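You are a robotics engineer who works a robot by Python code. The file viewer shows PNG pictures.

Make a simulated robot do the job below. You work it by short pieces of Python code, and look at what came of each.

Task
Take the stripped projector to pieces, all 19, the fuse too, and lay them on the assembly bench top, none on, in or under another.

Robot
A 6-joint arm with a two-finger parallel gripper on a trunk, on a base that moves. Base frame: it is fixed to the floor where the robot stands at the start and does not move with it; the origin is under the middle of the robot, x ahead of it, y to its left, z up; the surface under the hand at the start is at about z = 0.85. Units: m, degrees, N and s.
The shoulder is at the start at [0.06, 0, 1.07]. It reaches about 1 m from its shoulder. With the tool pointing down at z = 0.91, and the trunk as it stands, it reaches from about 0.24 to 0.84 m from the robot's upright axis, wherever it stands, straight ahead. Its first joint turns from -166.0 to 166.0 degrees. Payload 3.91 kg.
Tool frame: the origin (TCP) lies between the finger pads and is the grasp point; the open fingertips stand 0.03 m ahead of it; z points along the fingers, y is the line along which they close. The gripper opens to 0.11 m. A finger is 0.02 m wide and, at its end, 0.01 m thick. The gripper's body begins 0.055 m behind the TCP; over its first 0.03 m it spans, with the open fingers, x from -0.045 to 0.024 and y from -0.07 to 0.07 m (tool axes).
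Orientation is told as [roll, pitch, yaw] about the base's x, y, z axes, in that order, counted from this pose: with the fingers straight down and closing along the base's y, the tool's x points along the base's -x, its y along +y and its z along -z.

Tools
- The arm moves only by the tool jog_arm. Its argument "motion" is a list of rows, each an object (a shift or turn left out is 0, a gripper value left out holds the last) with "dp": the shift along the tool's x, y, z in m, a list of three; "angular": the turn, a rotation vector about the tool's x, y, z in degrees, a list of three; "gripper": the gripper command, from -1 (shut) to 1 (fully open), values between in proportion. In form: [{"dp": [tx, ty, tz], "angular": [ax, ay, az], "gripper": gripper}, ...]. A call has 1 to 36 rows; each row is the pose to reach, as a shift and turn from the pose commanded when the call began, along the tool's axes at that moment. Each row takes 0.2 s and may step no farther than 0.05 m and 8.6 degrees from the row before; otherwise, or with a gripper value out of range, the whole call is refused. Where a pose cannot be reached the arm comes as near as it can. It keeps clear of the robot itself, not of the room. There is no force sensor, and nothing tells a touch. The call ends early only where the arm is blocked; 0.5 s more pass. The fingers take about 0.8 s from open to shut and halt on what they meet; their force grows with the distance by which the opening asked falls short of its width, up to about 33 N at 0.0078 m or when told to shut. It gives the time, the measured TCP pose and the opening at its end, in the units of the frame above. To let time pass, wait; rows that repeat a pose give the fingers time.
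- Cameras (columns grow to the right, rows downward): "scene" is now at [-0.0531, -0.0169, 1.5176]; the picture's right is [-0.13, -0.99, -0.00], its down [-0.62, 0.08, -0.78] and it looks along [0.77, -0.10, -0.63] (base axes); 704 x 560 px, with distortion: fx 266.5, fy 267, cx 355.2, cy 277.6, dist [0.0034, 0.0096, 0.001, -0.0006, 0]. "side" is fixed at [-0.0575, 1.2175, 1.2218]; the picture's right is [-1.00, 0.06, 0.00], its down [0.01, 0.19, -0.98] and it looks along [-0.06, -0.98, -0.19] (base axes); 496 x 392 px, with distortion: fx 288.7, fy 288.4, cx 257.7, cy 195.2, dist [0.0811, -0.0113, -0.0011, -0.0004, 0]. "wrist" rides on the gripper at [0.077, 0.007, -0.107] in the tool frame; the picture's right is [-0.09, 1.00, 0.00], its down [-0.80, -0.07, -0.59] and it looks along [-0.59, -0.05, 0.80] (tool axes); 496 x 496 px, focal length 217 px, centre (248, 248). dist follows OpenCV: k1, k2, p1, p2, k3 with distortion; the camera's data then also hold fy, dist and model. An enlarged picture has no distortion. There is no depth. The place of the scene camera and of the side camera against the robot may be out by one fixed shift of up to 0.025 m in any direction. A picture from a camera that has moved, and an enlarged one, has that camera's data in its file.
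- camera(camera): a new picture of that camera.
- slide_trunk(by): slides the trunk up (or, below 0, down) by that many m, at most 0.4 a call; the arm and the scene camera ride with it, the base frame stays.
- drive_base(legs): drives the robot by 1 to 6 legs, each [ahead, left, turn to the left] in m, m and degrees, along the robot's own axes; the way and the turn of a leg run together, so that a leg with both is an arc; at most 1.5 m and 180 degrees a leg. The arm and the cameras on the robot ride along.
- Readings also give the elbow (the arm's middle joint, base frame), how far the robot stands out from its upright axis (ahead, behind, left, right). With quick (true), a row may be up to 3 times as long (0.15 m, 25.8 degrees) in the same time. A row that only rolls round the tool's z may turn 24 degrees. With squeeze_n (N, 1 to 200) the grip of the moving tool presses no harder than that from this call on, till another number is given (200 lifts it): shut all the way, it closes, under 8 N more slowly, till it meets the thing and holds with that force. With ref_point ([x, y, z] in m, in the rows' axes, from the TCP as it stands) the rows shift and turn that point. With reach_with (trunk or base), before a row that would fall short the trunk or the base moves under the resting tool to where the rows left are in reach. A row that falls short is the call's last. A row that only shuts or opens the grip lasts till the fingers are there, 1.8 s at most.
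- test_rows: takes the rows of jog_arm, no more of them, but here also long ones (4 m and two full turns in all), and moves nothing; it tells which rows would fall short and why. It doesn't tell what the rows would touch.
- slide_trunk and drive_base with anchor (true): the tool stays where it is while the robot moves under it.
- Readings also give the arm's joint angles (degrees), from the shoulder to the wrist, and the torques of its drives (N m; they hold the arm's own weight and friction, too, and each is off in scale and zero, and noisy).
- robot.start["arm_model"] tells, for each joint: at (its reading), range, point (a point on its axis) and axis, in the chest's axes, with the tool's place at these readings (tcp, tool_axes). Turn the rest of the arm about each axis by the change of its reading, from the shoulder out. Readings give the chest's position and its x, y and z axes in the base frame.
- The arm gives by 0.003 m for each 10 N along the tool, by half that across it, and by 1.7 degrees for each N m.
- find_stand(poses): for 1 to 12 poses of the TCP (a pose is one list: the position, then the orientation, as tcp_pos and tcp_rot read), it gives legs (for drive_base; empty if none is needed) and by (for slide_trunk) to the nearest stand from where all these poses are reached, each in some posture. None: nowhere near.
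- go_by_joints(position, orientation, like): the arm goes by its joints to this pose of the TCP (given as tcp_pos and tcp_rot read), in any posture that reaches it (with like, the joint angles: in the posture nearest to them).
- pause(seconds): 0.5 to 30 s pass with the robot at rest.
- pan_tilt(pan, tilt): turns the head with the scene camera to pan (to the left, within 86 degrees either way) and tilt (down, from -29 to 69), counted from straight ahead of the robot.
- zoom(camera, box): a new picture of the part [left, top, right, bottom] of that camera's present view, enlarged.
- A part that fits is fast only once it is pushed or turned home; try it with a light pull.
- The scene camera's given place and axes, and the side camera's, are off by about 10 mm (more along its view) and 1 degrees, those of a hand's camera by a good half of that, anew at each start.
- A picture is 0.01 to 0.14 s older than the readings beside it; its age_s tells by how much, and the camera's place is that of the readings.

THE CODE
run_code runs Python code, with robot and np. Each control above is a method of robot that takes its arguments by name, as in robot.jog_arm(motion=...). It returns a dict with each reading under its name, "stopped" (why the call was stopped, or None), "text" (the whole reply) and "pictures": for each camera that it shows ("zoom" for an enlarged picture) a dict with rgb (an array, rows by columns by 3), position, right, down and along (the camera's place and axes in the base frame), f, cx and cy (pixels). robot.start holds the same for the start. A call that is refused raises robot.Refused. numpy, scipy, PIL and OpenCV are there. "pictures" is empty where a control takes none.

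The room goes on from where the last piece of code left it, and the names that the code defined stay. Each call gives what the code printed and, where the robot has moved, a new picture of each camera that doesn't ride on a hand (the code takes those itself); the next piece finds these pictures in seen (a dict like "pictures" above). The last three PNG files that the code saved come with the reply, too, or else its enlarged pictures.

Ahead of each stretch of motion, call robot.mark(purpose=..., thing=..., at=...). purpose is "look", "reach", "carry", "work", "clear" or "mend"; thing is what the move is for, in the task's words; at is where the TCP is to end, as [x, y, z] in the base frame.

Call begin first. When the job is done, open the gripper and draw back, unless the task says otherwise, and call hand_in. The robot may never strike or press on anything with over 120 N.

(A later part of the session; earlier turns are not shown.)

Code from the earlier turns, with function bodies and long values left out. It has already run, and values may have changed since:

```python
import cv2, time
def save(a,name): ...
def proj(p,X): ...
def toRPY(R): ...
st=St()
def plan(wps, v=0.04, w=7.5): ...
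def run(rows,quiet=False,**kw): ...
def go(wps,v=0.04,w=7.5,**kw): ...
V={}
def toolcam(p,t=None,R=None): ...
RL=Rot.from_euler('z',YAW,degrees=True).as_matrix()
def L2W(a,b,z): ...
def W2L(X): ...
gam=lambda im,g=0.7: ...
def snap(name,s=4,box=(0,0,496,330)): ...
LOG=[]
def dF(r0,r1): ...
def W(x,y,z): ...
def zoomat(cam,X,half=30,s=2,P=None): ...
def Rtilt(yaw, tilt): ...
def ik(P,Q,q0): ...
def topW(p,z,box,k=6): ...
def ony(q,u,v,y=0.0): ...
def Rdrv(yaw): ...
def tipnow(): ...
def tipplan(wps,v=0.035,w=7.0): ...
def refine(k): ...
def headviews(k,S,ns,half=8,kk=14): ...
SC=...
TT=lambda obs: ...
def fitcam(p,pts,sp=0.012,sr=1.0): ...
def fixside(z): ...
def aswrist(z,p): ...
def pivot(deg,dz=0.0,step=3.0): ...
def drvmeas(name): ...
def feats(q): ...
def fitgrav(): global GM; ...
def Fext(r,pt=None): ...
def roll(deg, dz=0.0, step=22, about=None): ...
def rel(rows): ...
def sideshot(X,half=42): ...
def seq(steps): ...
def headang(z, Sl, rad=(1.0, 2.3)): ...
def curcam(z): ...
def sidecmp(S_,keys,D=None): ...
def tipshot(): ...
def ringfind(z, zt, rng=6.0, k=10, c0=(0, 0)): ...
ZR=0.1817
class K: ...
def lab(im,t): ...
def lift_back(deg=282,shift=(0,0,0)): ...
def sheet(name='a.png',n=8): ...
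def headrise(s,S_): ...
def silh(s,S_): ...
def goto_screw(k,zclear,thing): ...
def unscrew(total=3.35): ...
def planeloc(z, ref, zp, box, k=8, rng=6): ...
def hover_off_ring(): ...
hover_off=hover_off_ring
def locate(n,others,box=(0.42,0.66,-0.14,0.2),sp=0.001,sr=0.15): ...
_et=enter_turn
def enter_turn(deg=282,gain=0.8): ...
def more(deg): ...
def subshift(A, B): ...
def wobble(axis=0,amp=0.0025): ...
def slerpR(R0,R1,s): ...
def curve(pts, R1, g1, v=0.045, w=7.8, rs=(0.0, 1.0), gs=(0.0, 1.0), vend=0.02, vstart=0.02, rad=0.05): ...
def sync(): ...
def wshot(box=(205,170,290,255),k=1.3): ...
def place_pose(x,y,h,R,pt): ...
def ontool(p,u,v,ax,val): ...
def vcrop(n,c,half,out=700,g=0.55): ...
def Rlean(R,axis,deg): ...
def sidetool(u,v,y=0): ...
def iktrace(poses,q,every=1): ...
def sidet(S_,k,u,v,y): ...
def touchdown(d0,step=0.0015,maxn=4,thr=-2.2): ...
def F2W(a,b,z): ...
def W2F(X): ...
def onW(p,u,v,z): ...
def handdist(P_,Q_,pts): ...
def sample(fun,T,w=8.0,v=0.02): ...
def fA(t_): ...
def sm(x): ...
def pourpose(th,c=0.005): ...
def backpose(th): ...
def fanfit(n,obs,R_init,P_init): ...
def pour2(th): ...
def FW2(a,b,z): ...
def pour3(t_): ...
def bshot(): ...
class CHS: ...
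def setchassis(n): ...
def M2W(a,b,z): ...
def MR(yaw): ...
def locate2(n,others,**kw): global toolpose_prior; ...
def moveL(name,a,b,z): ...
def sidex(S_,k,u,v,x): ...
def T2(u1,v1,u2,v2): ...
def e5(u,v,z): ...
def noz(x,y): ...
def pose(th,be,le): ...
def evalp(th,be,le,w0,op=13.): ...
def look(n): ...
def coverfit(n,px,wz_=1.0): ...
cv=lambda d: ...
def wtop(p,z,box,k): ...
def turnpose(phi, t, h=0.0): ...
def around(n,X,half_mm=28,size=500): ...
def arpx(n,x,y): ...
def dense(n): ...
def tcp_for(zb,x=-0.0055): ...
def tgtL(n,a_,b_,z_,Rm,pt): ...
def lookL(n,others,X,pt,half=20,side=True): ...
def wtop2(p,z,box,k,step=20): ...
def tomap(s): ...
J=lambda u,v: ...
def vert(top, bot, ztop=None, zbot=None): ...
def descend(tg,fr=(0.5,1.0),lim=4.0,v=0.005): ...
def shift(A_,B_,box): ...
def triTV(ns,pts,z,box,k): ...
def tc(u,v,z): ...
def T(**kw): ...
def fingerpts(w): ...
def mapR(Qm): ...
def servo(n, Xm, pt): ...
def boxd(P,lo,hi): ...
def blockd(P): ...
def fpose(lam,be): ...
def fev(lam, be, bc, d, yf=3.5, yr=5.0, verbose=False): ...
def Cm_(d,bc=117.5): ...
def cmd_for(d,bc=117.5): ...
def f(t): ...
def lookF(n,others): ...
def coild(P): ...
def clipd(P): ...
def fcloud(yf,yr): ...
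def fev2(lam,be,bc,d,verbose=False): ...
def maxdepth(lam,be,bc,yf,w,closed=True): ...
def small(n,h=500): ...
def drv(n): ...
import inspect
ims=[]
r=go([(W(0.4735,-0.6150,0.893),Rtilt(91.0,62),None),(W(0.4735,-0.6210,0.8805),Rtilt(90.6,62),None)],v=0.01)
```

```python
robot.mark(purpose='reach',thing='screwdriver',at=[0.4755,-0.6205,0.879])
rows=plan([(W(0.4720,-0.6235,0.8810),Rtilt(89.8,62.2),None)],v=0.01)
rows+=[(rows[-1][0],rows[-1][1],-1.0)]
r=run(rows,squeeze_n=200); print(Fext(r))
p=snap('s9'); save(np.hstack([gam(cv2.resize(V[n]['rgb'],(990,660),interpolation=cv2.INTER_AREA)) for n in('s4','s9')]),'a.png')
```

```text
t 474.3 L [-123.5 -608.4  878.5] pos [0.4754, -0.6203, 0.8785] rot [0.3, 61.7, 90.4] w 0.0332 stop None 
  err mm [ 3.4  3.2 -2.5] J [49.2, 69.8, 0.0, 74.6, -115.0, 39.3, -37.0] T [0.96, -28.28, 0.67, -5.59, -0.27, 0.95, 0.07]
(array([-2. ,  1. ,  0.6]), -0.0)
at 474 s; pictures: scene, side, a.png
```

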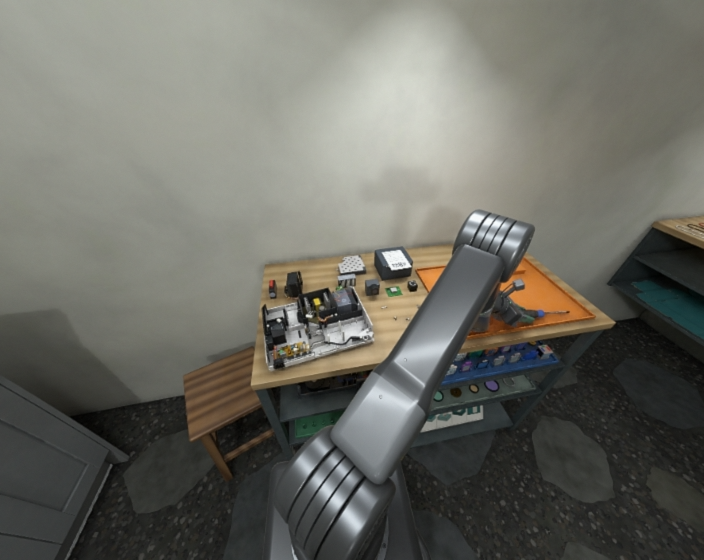

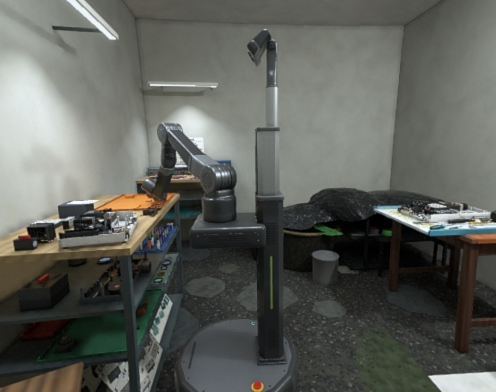

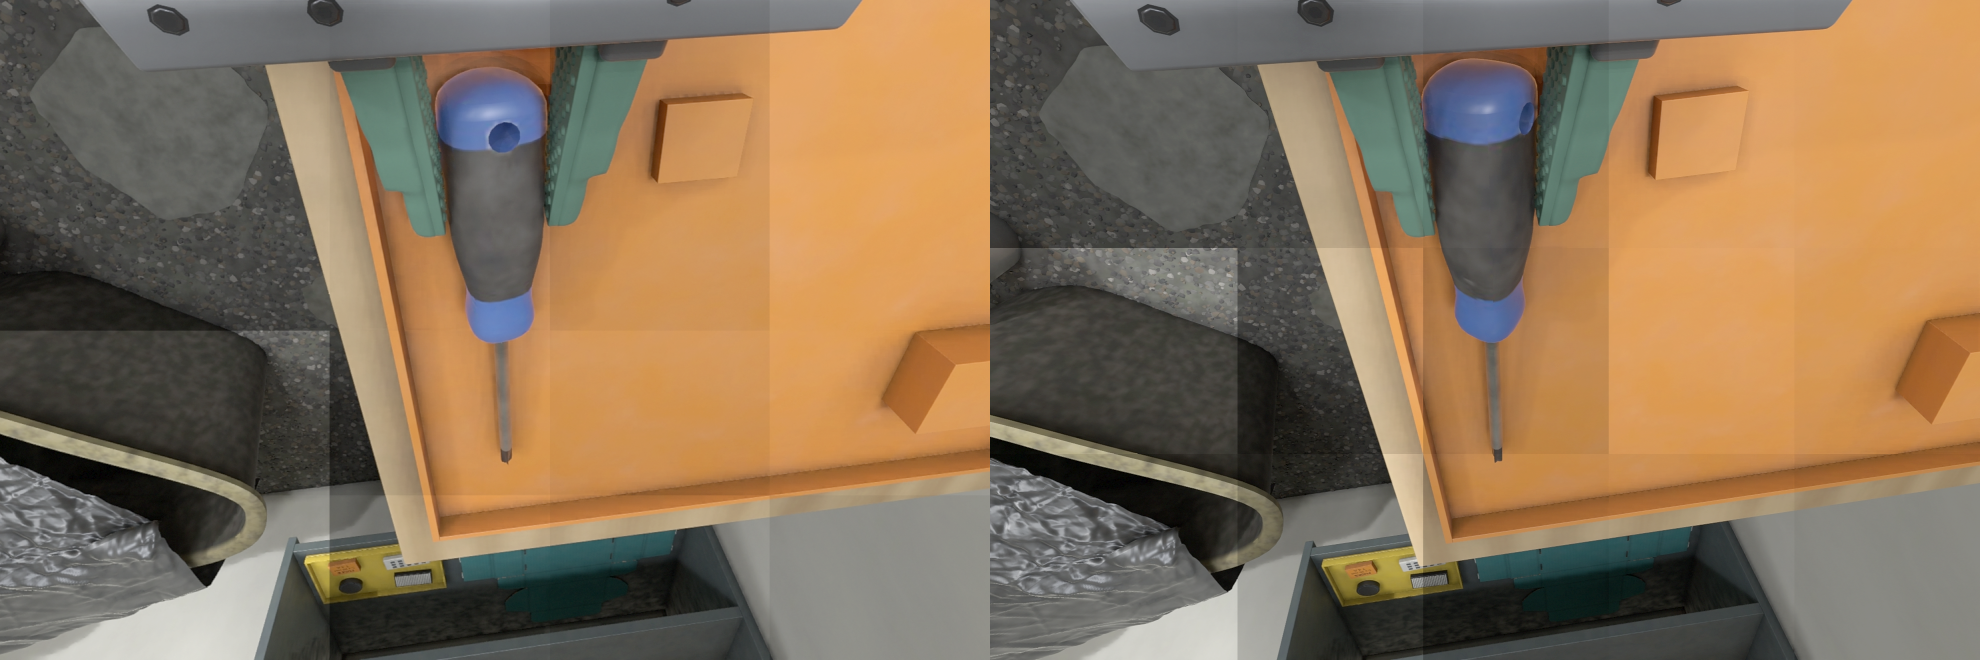

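```python
TIPold=np.array([0.0689,0.0008,0.1718]); DX=np.array([np.sin(np.radians(24.2)),0,np.cos(np.radians(24.2))])
ims=[]
for n in('s4','s9'):
    c=toolcam(V[n]); 
    for X,h in((TIPold,6),(TIPold-0.1975*DX,22)):
        u,v=proj(c,[X])[0]; dist=(X-np.array(c['position']))@np.array(c['along']); hh=h/1000*c['f']/dist; k=450/(2*hh)
        im=gam(cv2.warpAffine(V[n]['rgb'],np.array([[k,0,225-k*u],[0,k,225-k*v]]),(450,450),flags=cv2.INTER_CUBIC)).copy(); cv2.drawMarker(im,(225,225),(255,0,0),0,10); ims.append(lab(im,n))
save(np.hstack(ims),'a.png')
print(M2W(*SC['mainsR']),M2W(*SC['mainsL']),L2W(*SC['mainsR']),L2W(*SC['cover']))
```

```text
[0.4564 0.0658 0.8818] [0.432  0.1519 0.8816] [0.4584 0.066  0.8818] [0.4936 0.0783 0.8972]
at 474 s; pictures: a.png
```

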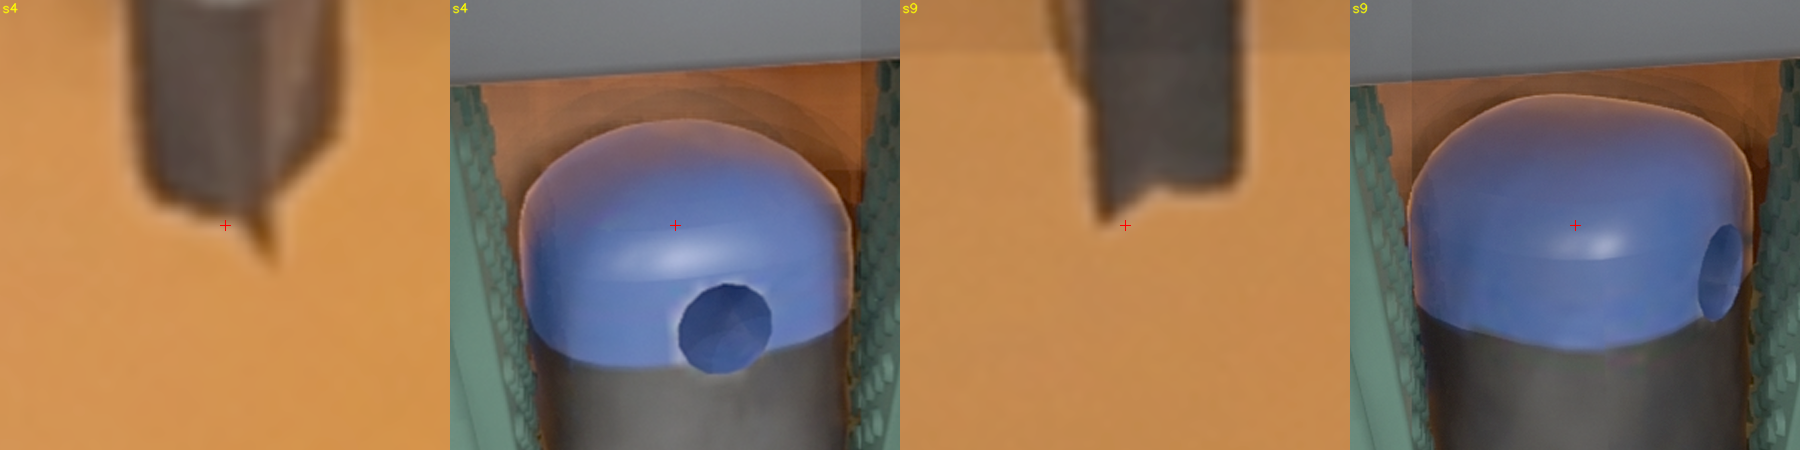

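```python
TIP=np.array([0.0681,0.0002,0.1700]); DAX=DX.copy()
S_=M2W(*SC['mainsR']); Q1=Rdrv(5.0); Pend=S_+[0,0,0.012]-Q1@TIP; print(Pend,toRPY(Q1))
rows=curve([st.p+[0,0.012,0.07],W(0.47,-0.42,1.07),W(Pend[0],-0.05,1.15),Pend+[0,0,0.04],Pend],Q1,-1,v=0.045,w=6.5,rs=(0.09,0.85),vend=0.008,vstart=0.01,rad=0.1)
print(len(rows))
q=np.array(st.last['joint angles'])
for i,(P_,Q_,G_) in enumerate(rows):
    q=ik(P_,Q_,q)
    if i%2==0 or i==len(rows)-1: print(i,P_.round(3),(P_+Q_@TIP).round(3),q.round(0))
```

```text
[0.4488 0.065  1.0768] [  0.  -24.2   5. ]
25
0 [ 0.472 -0.621  0.898] [ 0.471 -0.803  0.879] [  49.   68.    0.   75. -114.   39.  -38.]
2 [ 0.472 -0.591  0.961] [ 0.467 -0.773  0.937] [  47.   60.    0.   81. -105.   39.  -43.]
4 [ 0.471 -0.534  0.999] [ 0.447 -0.709  0.949] [ 41.  52.   0.  85. -84.  40. -49.]
6 [ 0.47  -0.475  1.034] [ 0.432 -0.638  0.959] [ 35.  44.   0.  87. -63.  43. -55.]
8 [ 0.469 -0.413  1.063] [ 0.422 -0.558  0.962] [ 30.  37.   0.  89. -46.  48. -56.]
10 [ 0.466 -0.348  1.085] [ 0.415 -0.472  0.96 ] [ 25.  31.   0.  90. -33.  53. -53.]
12 [ 0.462 -0.281  1.1  ] [ 0.414 -0.381  0.954] [ 20.  25.   0.  93. -23.  56. -47.]
14 [ 0.458 -0.214  1.114] [ 0.417 -0.287  0.952] [ 15.  19.   0.  95. -14.  57. -38.]
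16 [ 0.454 -0.147  1.129] [ 0.426 -0.194  0.954] [  9.  13.   0.  98.  -6.  56. -27.]
18 [ 0.451 -0.08   1.142] [ 0.44 -0.1   0.96] [  2.   7.   0. 102.  -1.  52. -13.]
20 [ 0.449 -0.009  1.138] [ 0.456 -0.008  0.955] [ -9.   4.   0. 108.  -2.  44.   5.]
22 [0.449 0.06  1.111] [0.456 0.061 0.928] [-22.   7.   0. 111. -11.  39.  24.]
24 [0.449 0.065 1.077] [0.456 0.066 0.894] [-22.  11.   0. 115. -13.  32.  27.]
at 474 s; pictures: none, as the robot has not moved
```

```python
robot.mark(purpose='carry',thing='screwdriver',at=[float(x) for x in Pend])
r=run(rows); print(Fext(r,TIP))
p=snap('u1'); locate2('u1',['g0','g2','n0','w2','w3','p1'])
c=toolcam(p); ims=[]
u,v=proj(c,[TIP])[0]; k=4
im=gam(cv2.warpAffine(p['rgb'],np.array([[k,0,450-k*u],[0,k,450-k*v]]),(900,900),flags=cv2.INTER_CUBIC)).copy(); cv2.drawMarker(im,(450,450),(255,0,0),0,10)
u2,v2=proj(p,[L2W(*SC['mainsR'])])[0]; cv2.drawMarker(im,(int(450+k*(u2-u)),int(450+k*(v2-v))),(0,255,0),0,10)
save(im,'a.png'); save(sideshot(S_,20)['rgb'],'b.png')
P_,Q_=p['tool']; print('tip in map',W2L(P_+Q_@TIP).round(1))
```

```text
t 480.4 L [ -37.1   72.3 1075.3] pos [0.4518, 0.0654, 1.0753] rot [0.1, -24.3, 5.3] w 0.0332 stop None 
  err mm [ 3.   0.4 -1.5] J [-22.3, 11.2, 0.0, 114.4, -13.0, 31.6, 26.7] T [0.77, -9.74, 0.34, -6.39, -1.04, -0.48, 0.2]
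(array([ 0.3, -0.4, -0.4]), 0.13)
u1 [70, 68, 20, 65, 54, 112] shift [-0.9  0.5 -0.2] [ 0.01  0.04 -0.01] tool L [ -35.4   73.2 1075.3] [  0.12 -24.33   3.81] cmd L [ -40.1   72.3 1076.8]
tip in map [-27.4  73.  892.3]
at 480 s; pictures: scene, side, a.png, b.png
```

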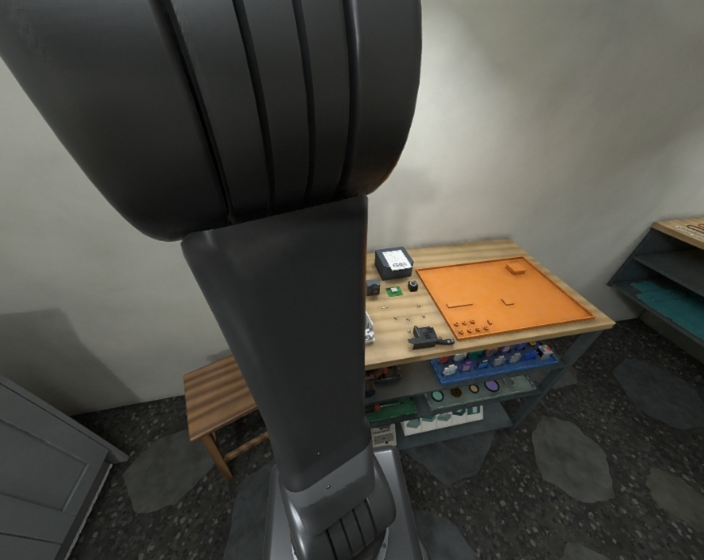

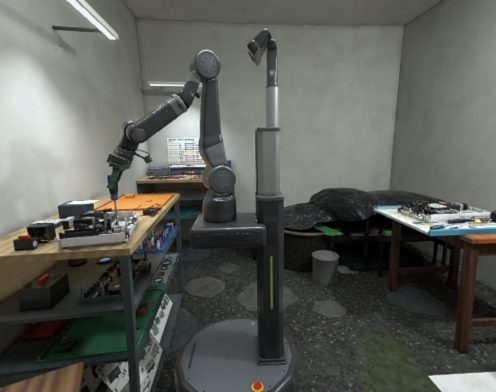

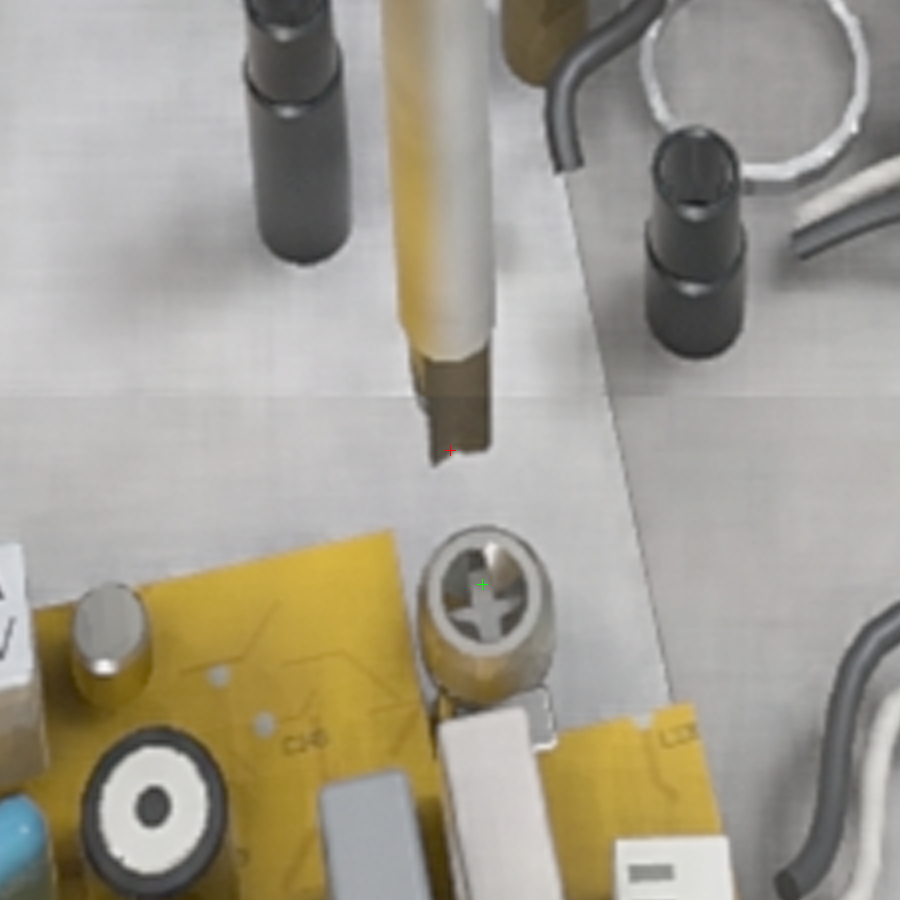

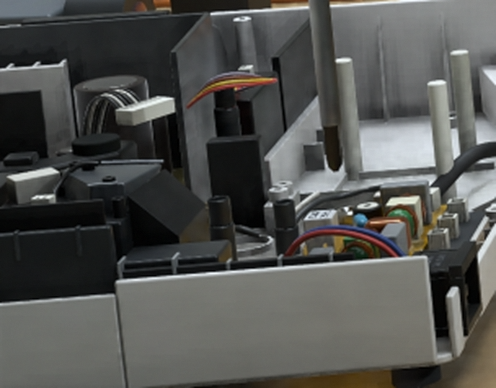

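```python
Xs=L2W(-31.0,71.5,881.8)
dst=servo('u1',Xs+[0,0,0.0015],TIP); print(dst-st.p)
robot.mark(purpose='reach',thing='right screw of the mains board',at=[float(x) for x in dst])
r=go([(W(dst[0]-0.0005,dst[1],st.p[2]-0.004),None,None),(dst,None,None)],v=0.006); print(Fext(r,TIP))
def tiplook(n,X,others=('g0','g2','n0','w2','w3','p1'),k=5):
    p=snap(n); locate2(n,list(others)); c=toolcam(p); u,v=proj(c,[TIP])[0]
    im=gam(cv2.warpAffine(p['rgb'],np.array([[k,0,350-k*u],[0,k,350-k*v]]),(700,700),flags=cv2.INTER_CUBIC)).copy(); cv2.drawMarker(im,(350,350),(255,0,0),0,10)
    u2,v2=proj(p,[X])[0]; cv2.drawMarker(im,(int(350+k*(u2-u)),int(350+k*(v2-v))),(0,255,0),0,10)
    P_,Q_=p['tool']; print('tip in map',W2L(P_+Q_@TIP).round(1)); return im
save(tiplook('u2',Xs),'a.png')
```

```text
[-0.0033 -0.0022 -0.009 ]
t 481.2 L [ -40.6   71.7 1066. ] pos [0.4485, 0.0643, 1.066] rot [0.1, -24.3, 5.3] w 0.0332 stop None 
  err mm [ 3.   1.5 -1.8] J [-22.2, 11.8, 0.0, 115.9, -13.8, 29.7, 27.6] T [0.21, -9.64, 0.33, -7.63, -1.11, -0.47, 0.1]
(array([-0.5, -0.2,  2.7]), 0.03)
u2 [51, 65, 11, 64, 42, 109] shift [-0.7  0.1  0.2] [-0.03 -0.01 -0.02] tool L [ -39.4   72.1 1066.2] [  0.1  -24.34   3.75] cmd L [ -43.7   70.7 1067.8]
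tip in map [-31.3  71.9 883.2]
at 481 s; pictures: scene, side, a.png
```

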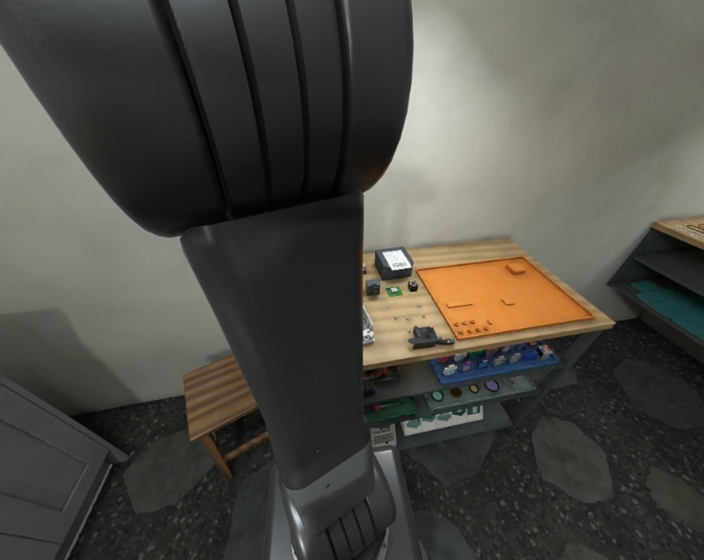

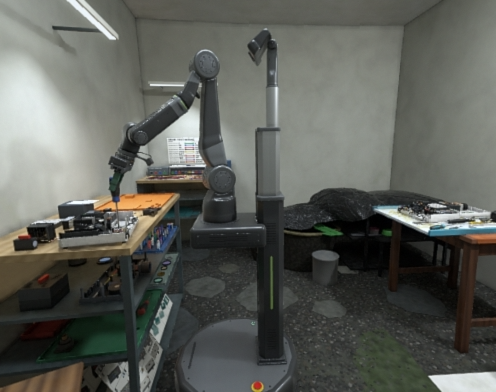

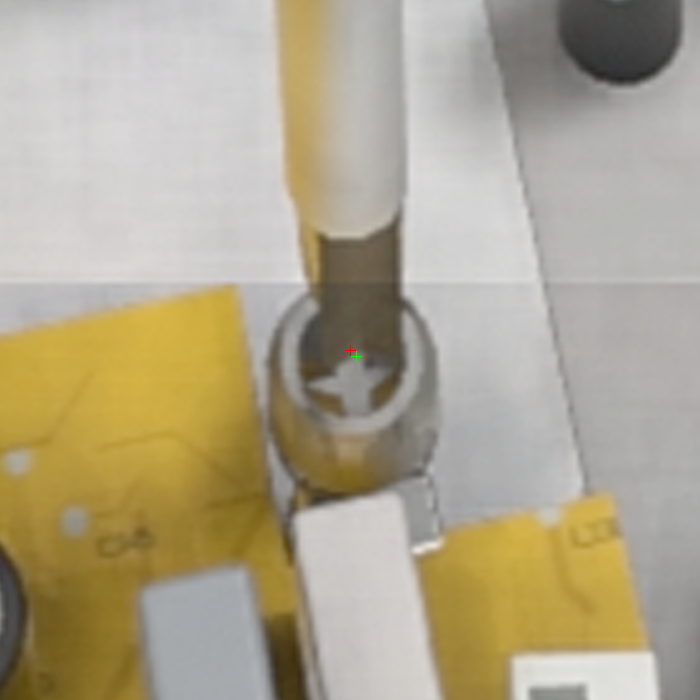

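```python
r0=st.last
robot.mark(purpose='work',thing='right screw of the mains board',at=[float(x) for x in st.p+[0,0,-0.005]])
r=go([(st.p+[0,0,-0.005],None,None)],v=0.003); print(Fext(r,TIP),dF(r0,r))
im=tiplook('u3',Xs); save(im,'a.png')
```

```text
t 481.8 L [ -41.1   71.  1062.1] pos [0.4481, 0.0635, 1.0621] rot [0.1, -24.3, 5.3] w 0.0332 stop None 
  err mm [ 2.6  0.7 -0.7] J [-22.2, 12.2, 0.0, 116.3, -14.2, 28.8, 28.0] T [0.63, -9.39, 0.61, -6.47, -0.92, -0.47, 0.1]
(array([ 0.1, -0. , -0.3]), 0.03) [-0.   0.3 -2.1]
u3 [57, 48, 19, 62, 43, 101] shift [-0.3  0.5 -0.1] [0.02 0.03 0.01] tool L [ -39.6   72.1 1062.3] [  0.11 -24.31   3.8 ] cmd L [ -43.7   70.7 1062.8]
tip in map [-31.7  71.9 879.3]
at 482 s; pictures: scene, side, a.png
```

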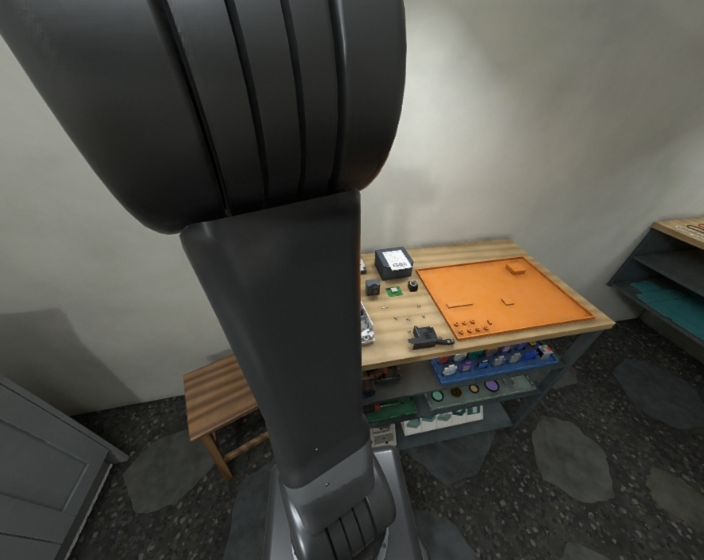

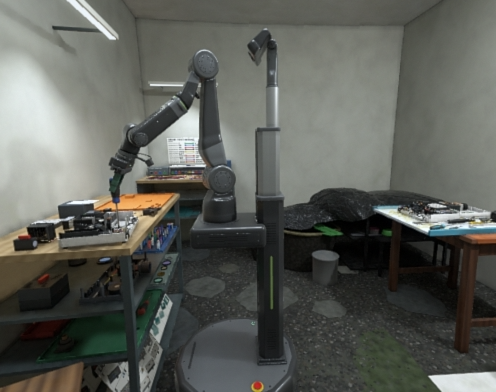

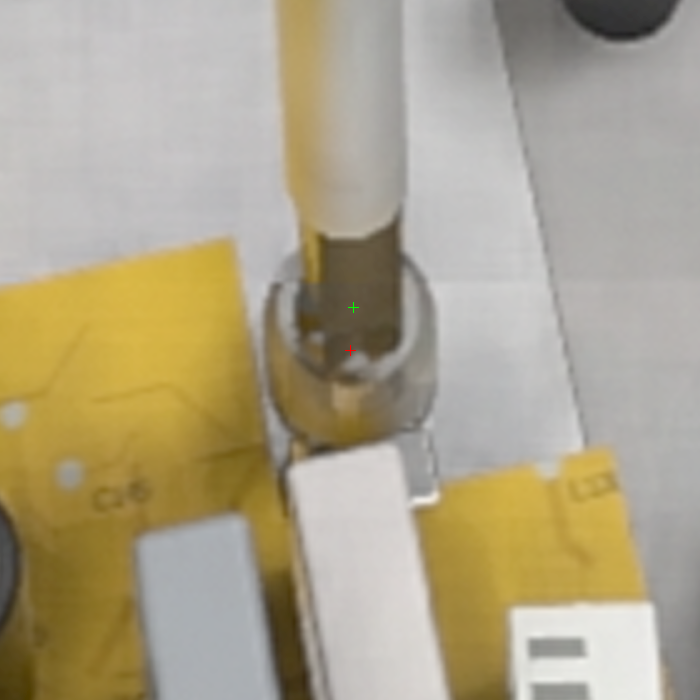

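```python
rows=plan([(st.p+[0,0,-0.001],None,None)]); sv=st.p.copy(); st.p=rows[-1][0].copy(); rows+=pivot(24.2); st.p=sv
robot.mark(purpose='work',thing='screwdriver',at=[float(x) for x in rows[-1][0]])
r=run(rows,squeeze_n=7)
TIP=np.array([0.0007,0,0.1828]); DAX=np.array([0,0,1.]); print(Fext(r,TIP))
im=tiplook('u4',Xs); save(im,'a.png')
save(np.hstack([gam(cv2.resize(V[n]['rgb'],(990,660),interpolation=cv2.INTER_AREA)) for n in('t3','u4')]),'b.png'); save(sideshot(S_+[0,0,0.1],45)['rgb'],'c.png')
```

```text
t 484.3 L [ -35.5   70.6 1062.4] pos [0.4537, 0.064, 1.0624] rot [0.1, 0.0, 5.3] w 0.0337 stop None 
  err mm [ 1.6  0.6 -0.8] J [-18.6, 20.6, 0.0, 99.1, 0.2, 60.2, 13.3] T [1.47, -12.98, 0.16, -5.97, -0.75, 0.13, 0.07]
(array([-0.3, -0.5, -2.2]), -0.0)
u4 [96, 77, 19, 104, 82, 123] shift [-0.5  1.   0.1] [ 0.03 -0.02  0.  ] tool L [ -34.3   71.5 1062.1] [ 0.16 -0.08  3.74] cmd L [ -37.2   70.2 1063.2]
tip in map [-34.7  72.  879.3]
at 484 s; pictures: scene, side, a.png, b.png, c.png
```

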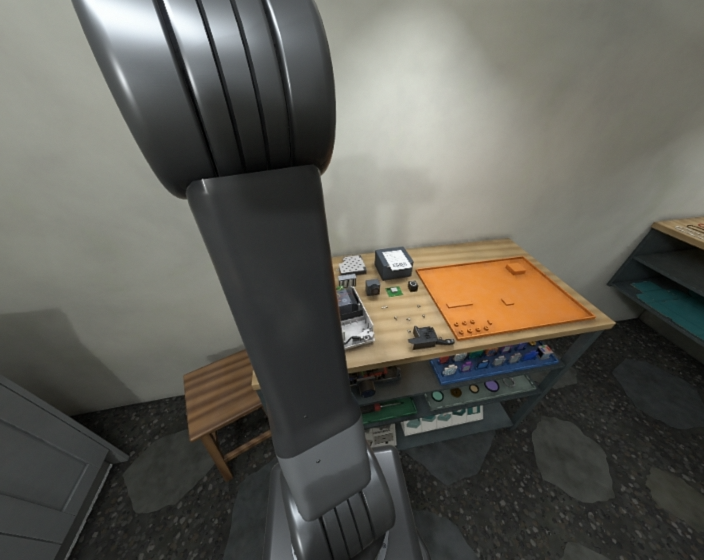

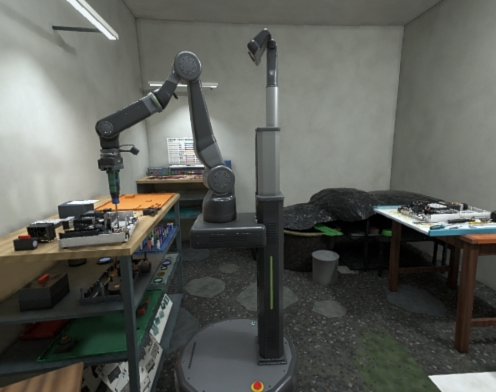

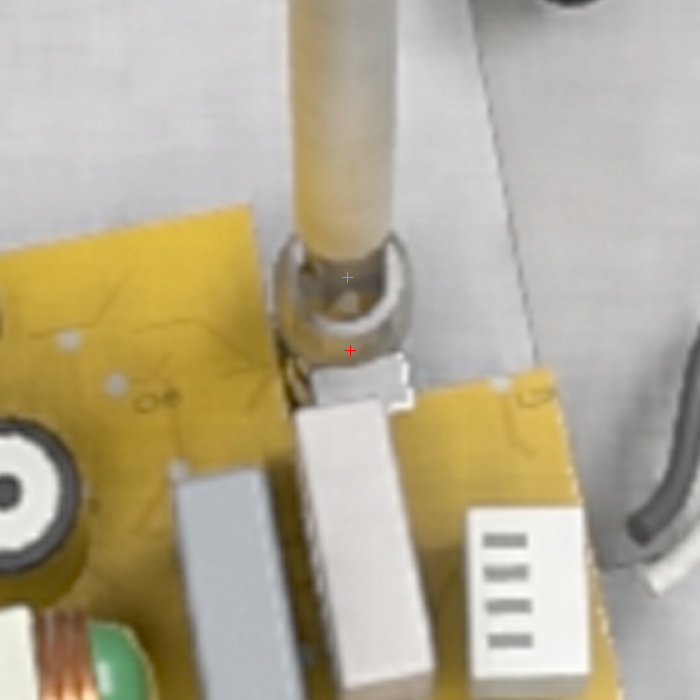

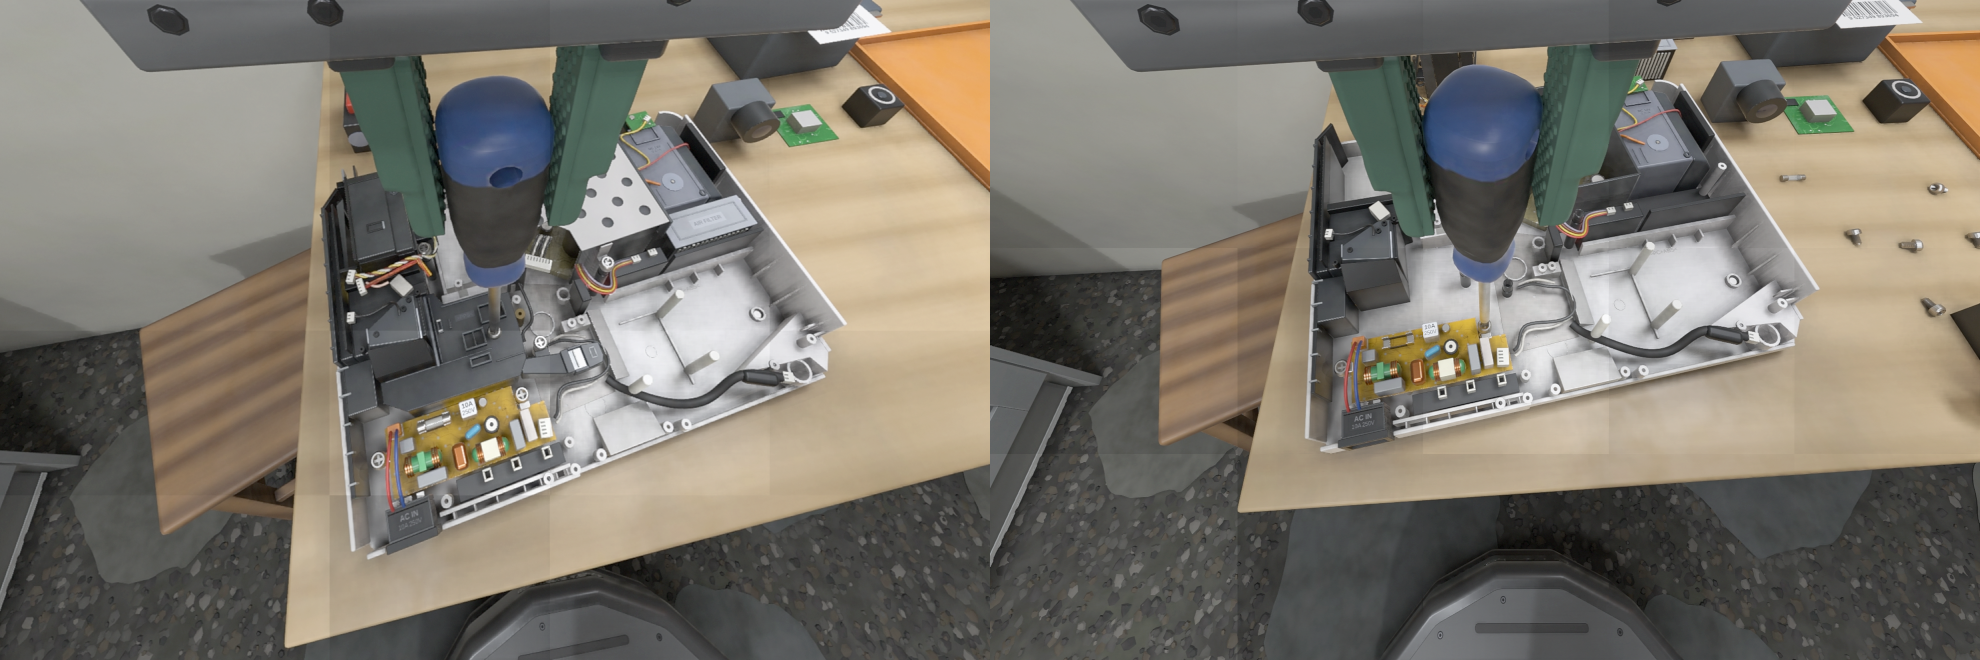

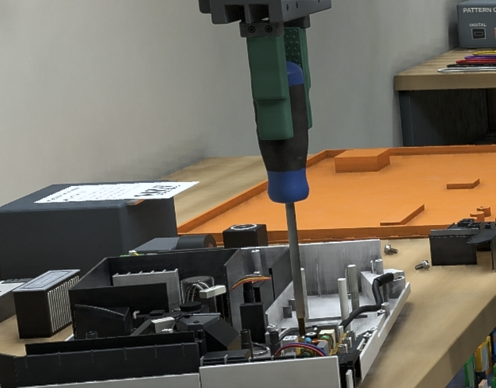

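```python
d=CHS.R.T@(RL@np.array([0.0036,0.0,0]))
robot.mark(purpose='work',thing='screwdriver',at=[float(x) for x in st.p+d])
r=run(seq([('d',d),('roll',-22),('roll',-22)])); print(Fext(r,TIP))
im=tiplook('u5',Xs); save(im,'a.png')
def hview(ns,box=(700,60,1300,760)):
    out=[]
    for n in ns:
        im=V[n]['rgb']; im=cv2.resize(im,(1984,1320),interpolation=cv2.INTER_CUBIC) if im.shape[1]!=1984 else im
        out.append(lab(gam(im[box[1]:box[3],box[0]:box[2]]).copy(),n))
    return np.hstack(out)
save(hview(['t3','u4','u5']),'b.png')
```

```text
t 485.3 L [ -31.1   70.4 1062.9] pos [0.458, 0.0645, 1.0629] rot [0.0, 0.4, -38.7] w 0.0337 stop None 
  err mm [ 2.4  0.5 -0.3] J [-18.4, 21.2, 0.0, 98.3, 0.3, 60.7, 57.0] T [1.45, -13.11, 0.44, -6.33, -0.79, -0.14, 0.01]
(array([ 0.3, -0.3, -2.5]), -0.06)
u5 [33, 39, 24, 55, 115, 84] shift [-0.8  0.5 -0.1] [-0.05  0.02  0.03] tool L [ -30.2   71.4 1061.9] [ -0.02   0.34 -40.18] cmd L [ -33.6   70.3 1063.2]
tip in map [-31.4  72.7 879.1]
at 485 s; pictures: scene, side, a.png, b.png
```

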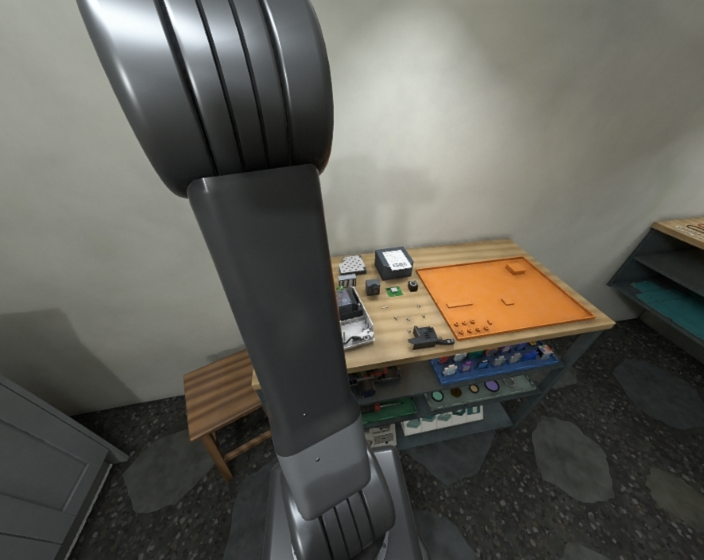

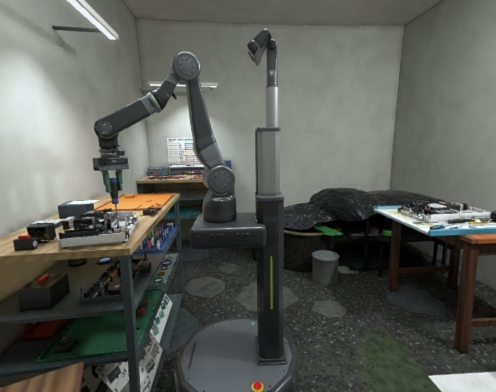

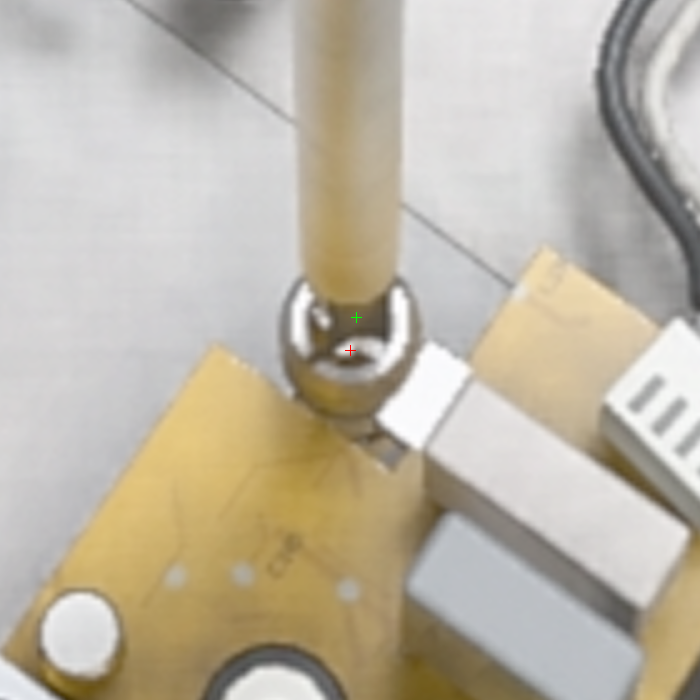

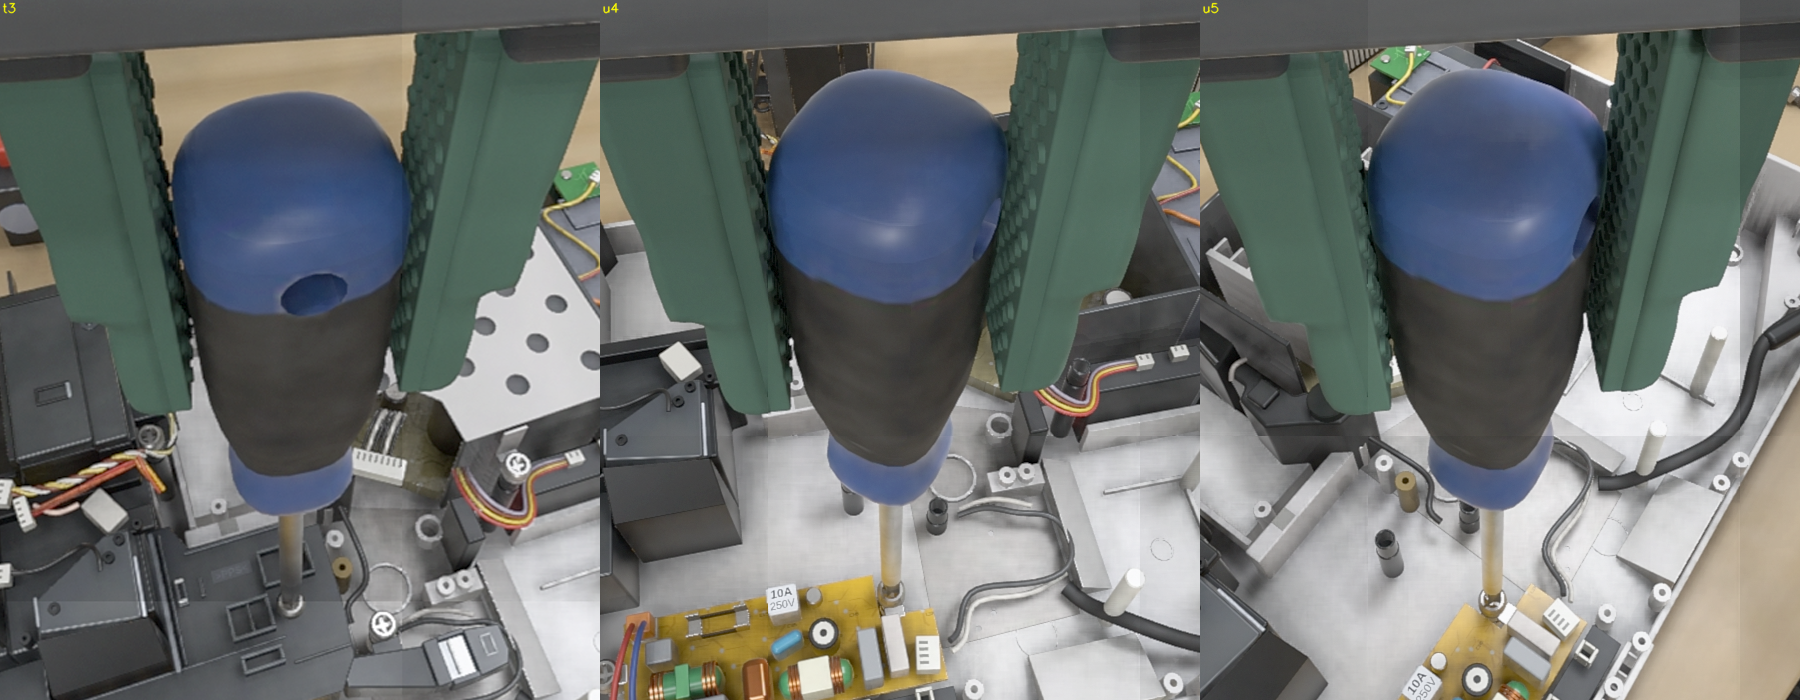

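```python
r=run(seq([('z',-0.001),('roll',-22),('roll',-22)])); print(Fext(r,TIP))
im=tiplook('u6',Xs); save(im,'a.png'); save(hview(['t3','u5','u6']),'b.png')
```

```text
t 487.3 L [ -31.5   70.  1061.1] pos [0.4577, 0.0641, 1.0611] rot [-0.1, 0.1, -82.9] w 0.0194 stop None 
  err mm [ 2.1  0.1 -1.1] J [-18.5, 21.2, 0.0, 98.5, 0.1, 60.3, 101.4] T [0.68, -13.71, 0.45, -6.94, -0.87, -0.1, 0.07]
(array([-0.1, -0.1,  0.1]), 0.0)
u6 [47, 44, 40, 75, 181, 32] shift [ 0.   0.8 -0. ] [ 0.03 -0.02  0.09] tool L [ -29.5   71.1 1060.8] [ -0.09   0.1  -84.37] cmd L [ -33.6   70.3 1062.2]
tip in map [-29.8  72.2 878. ]
at 488 s; pictures: scene, side, a.png, b.png
```

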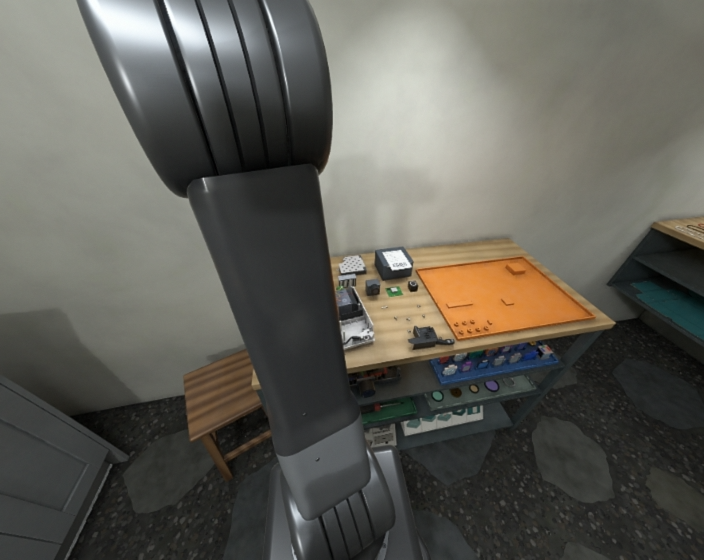

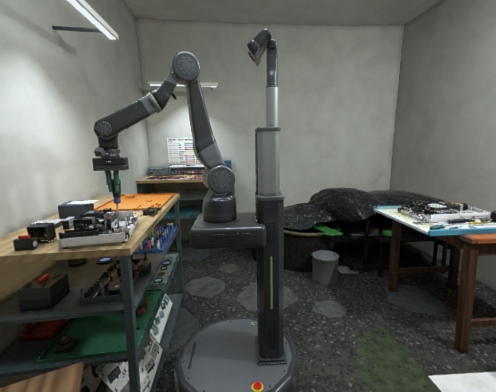

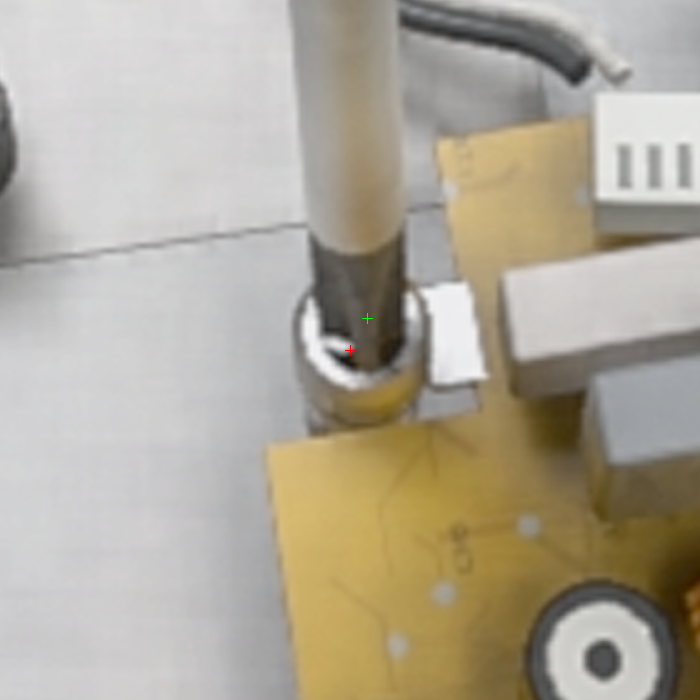

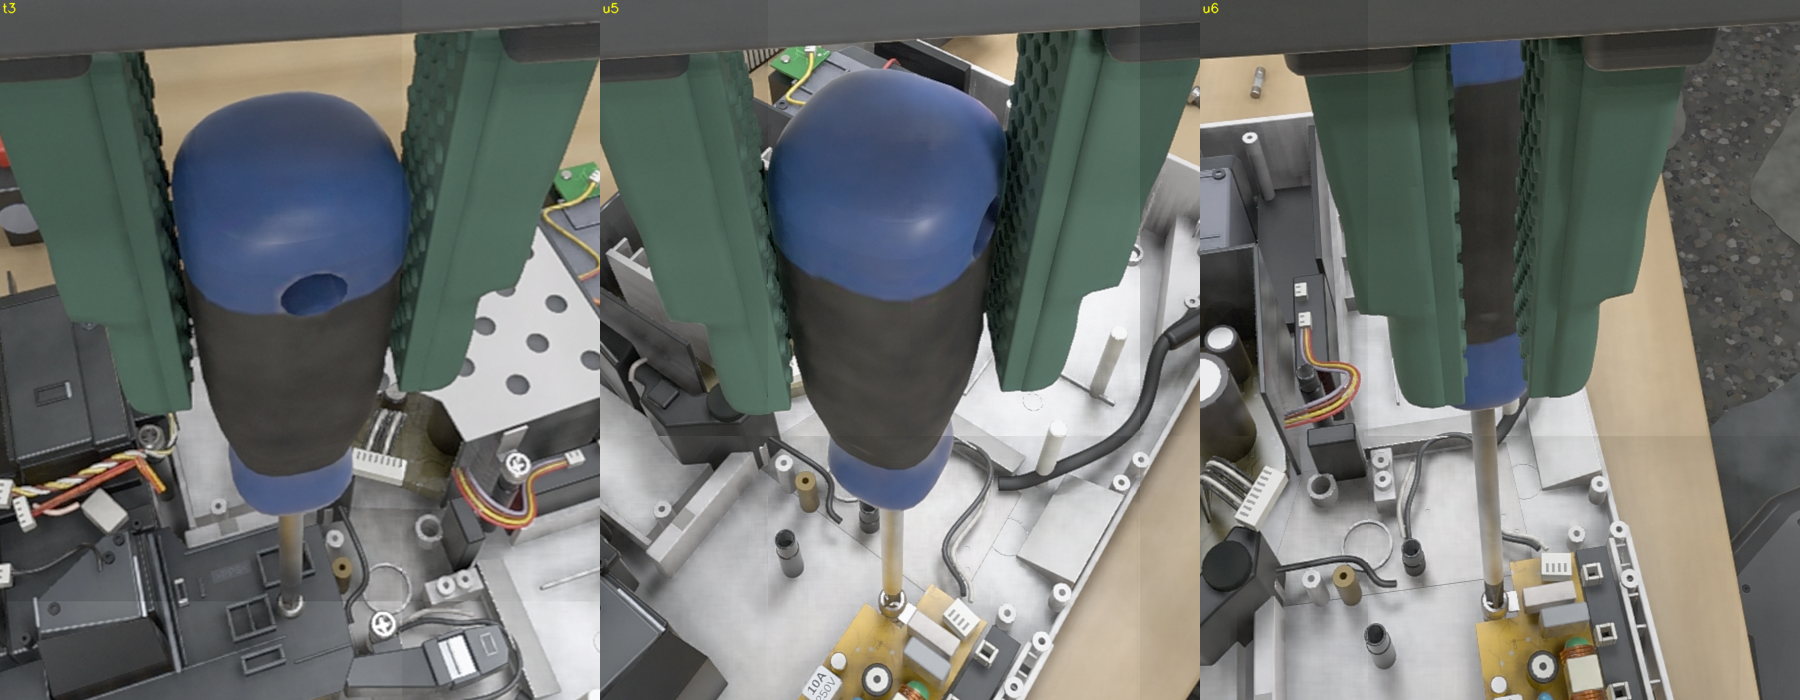

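```python
s=fixside(zoomat('side',S_+[0,0,0.12],42,2)); save(gam(s['rgb']),'a.png'); V['sd1']=s
p=snap('u7'); save(gam(p['rgb']),'b.png'); print(st.last['grip_width'])
```

```text
0.0194
at 488 s; pictures: a.png, b.png
```

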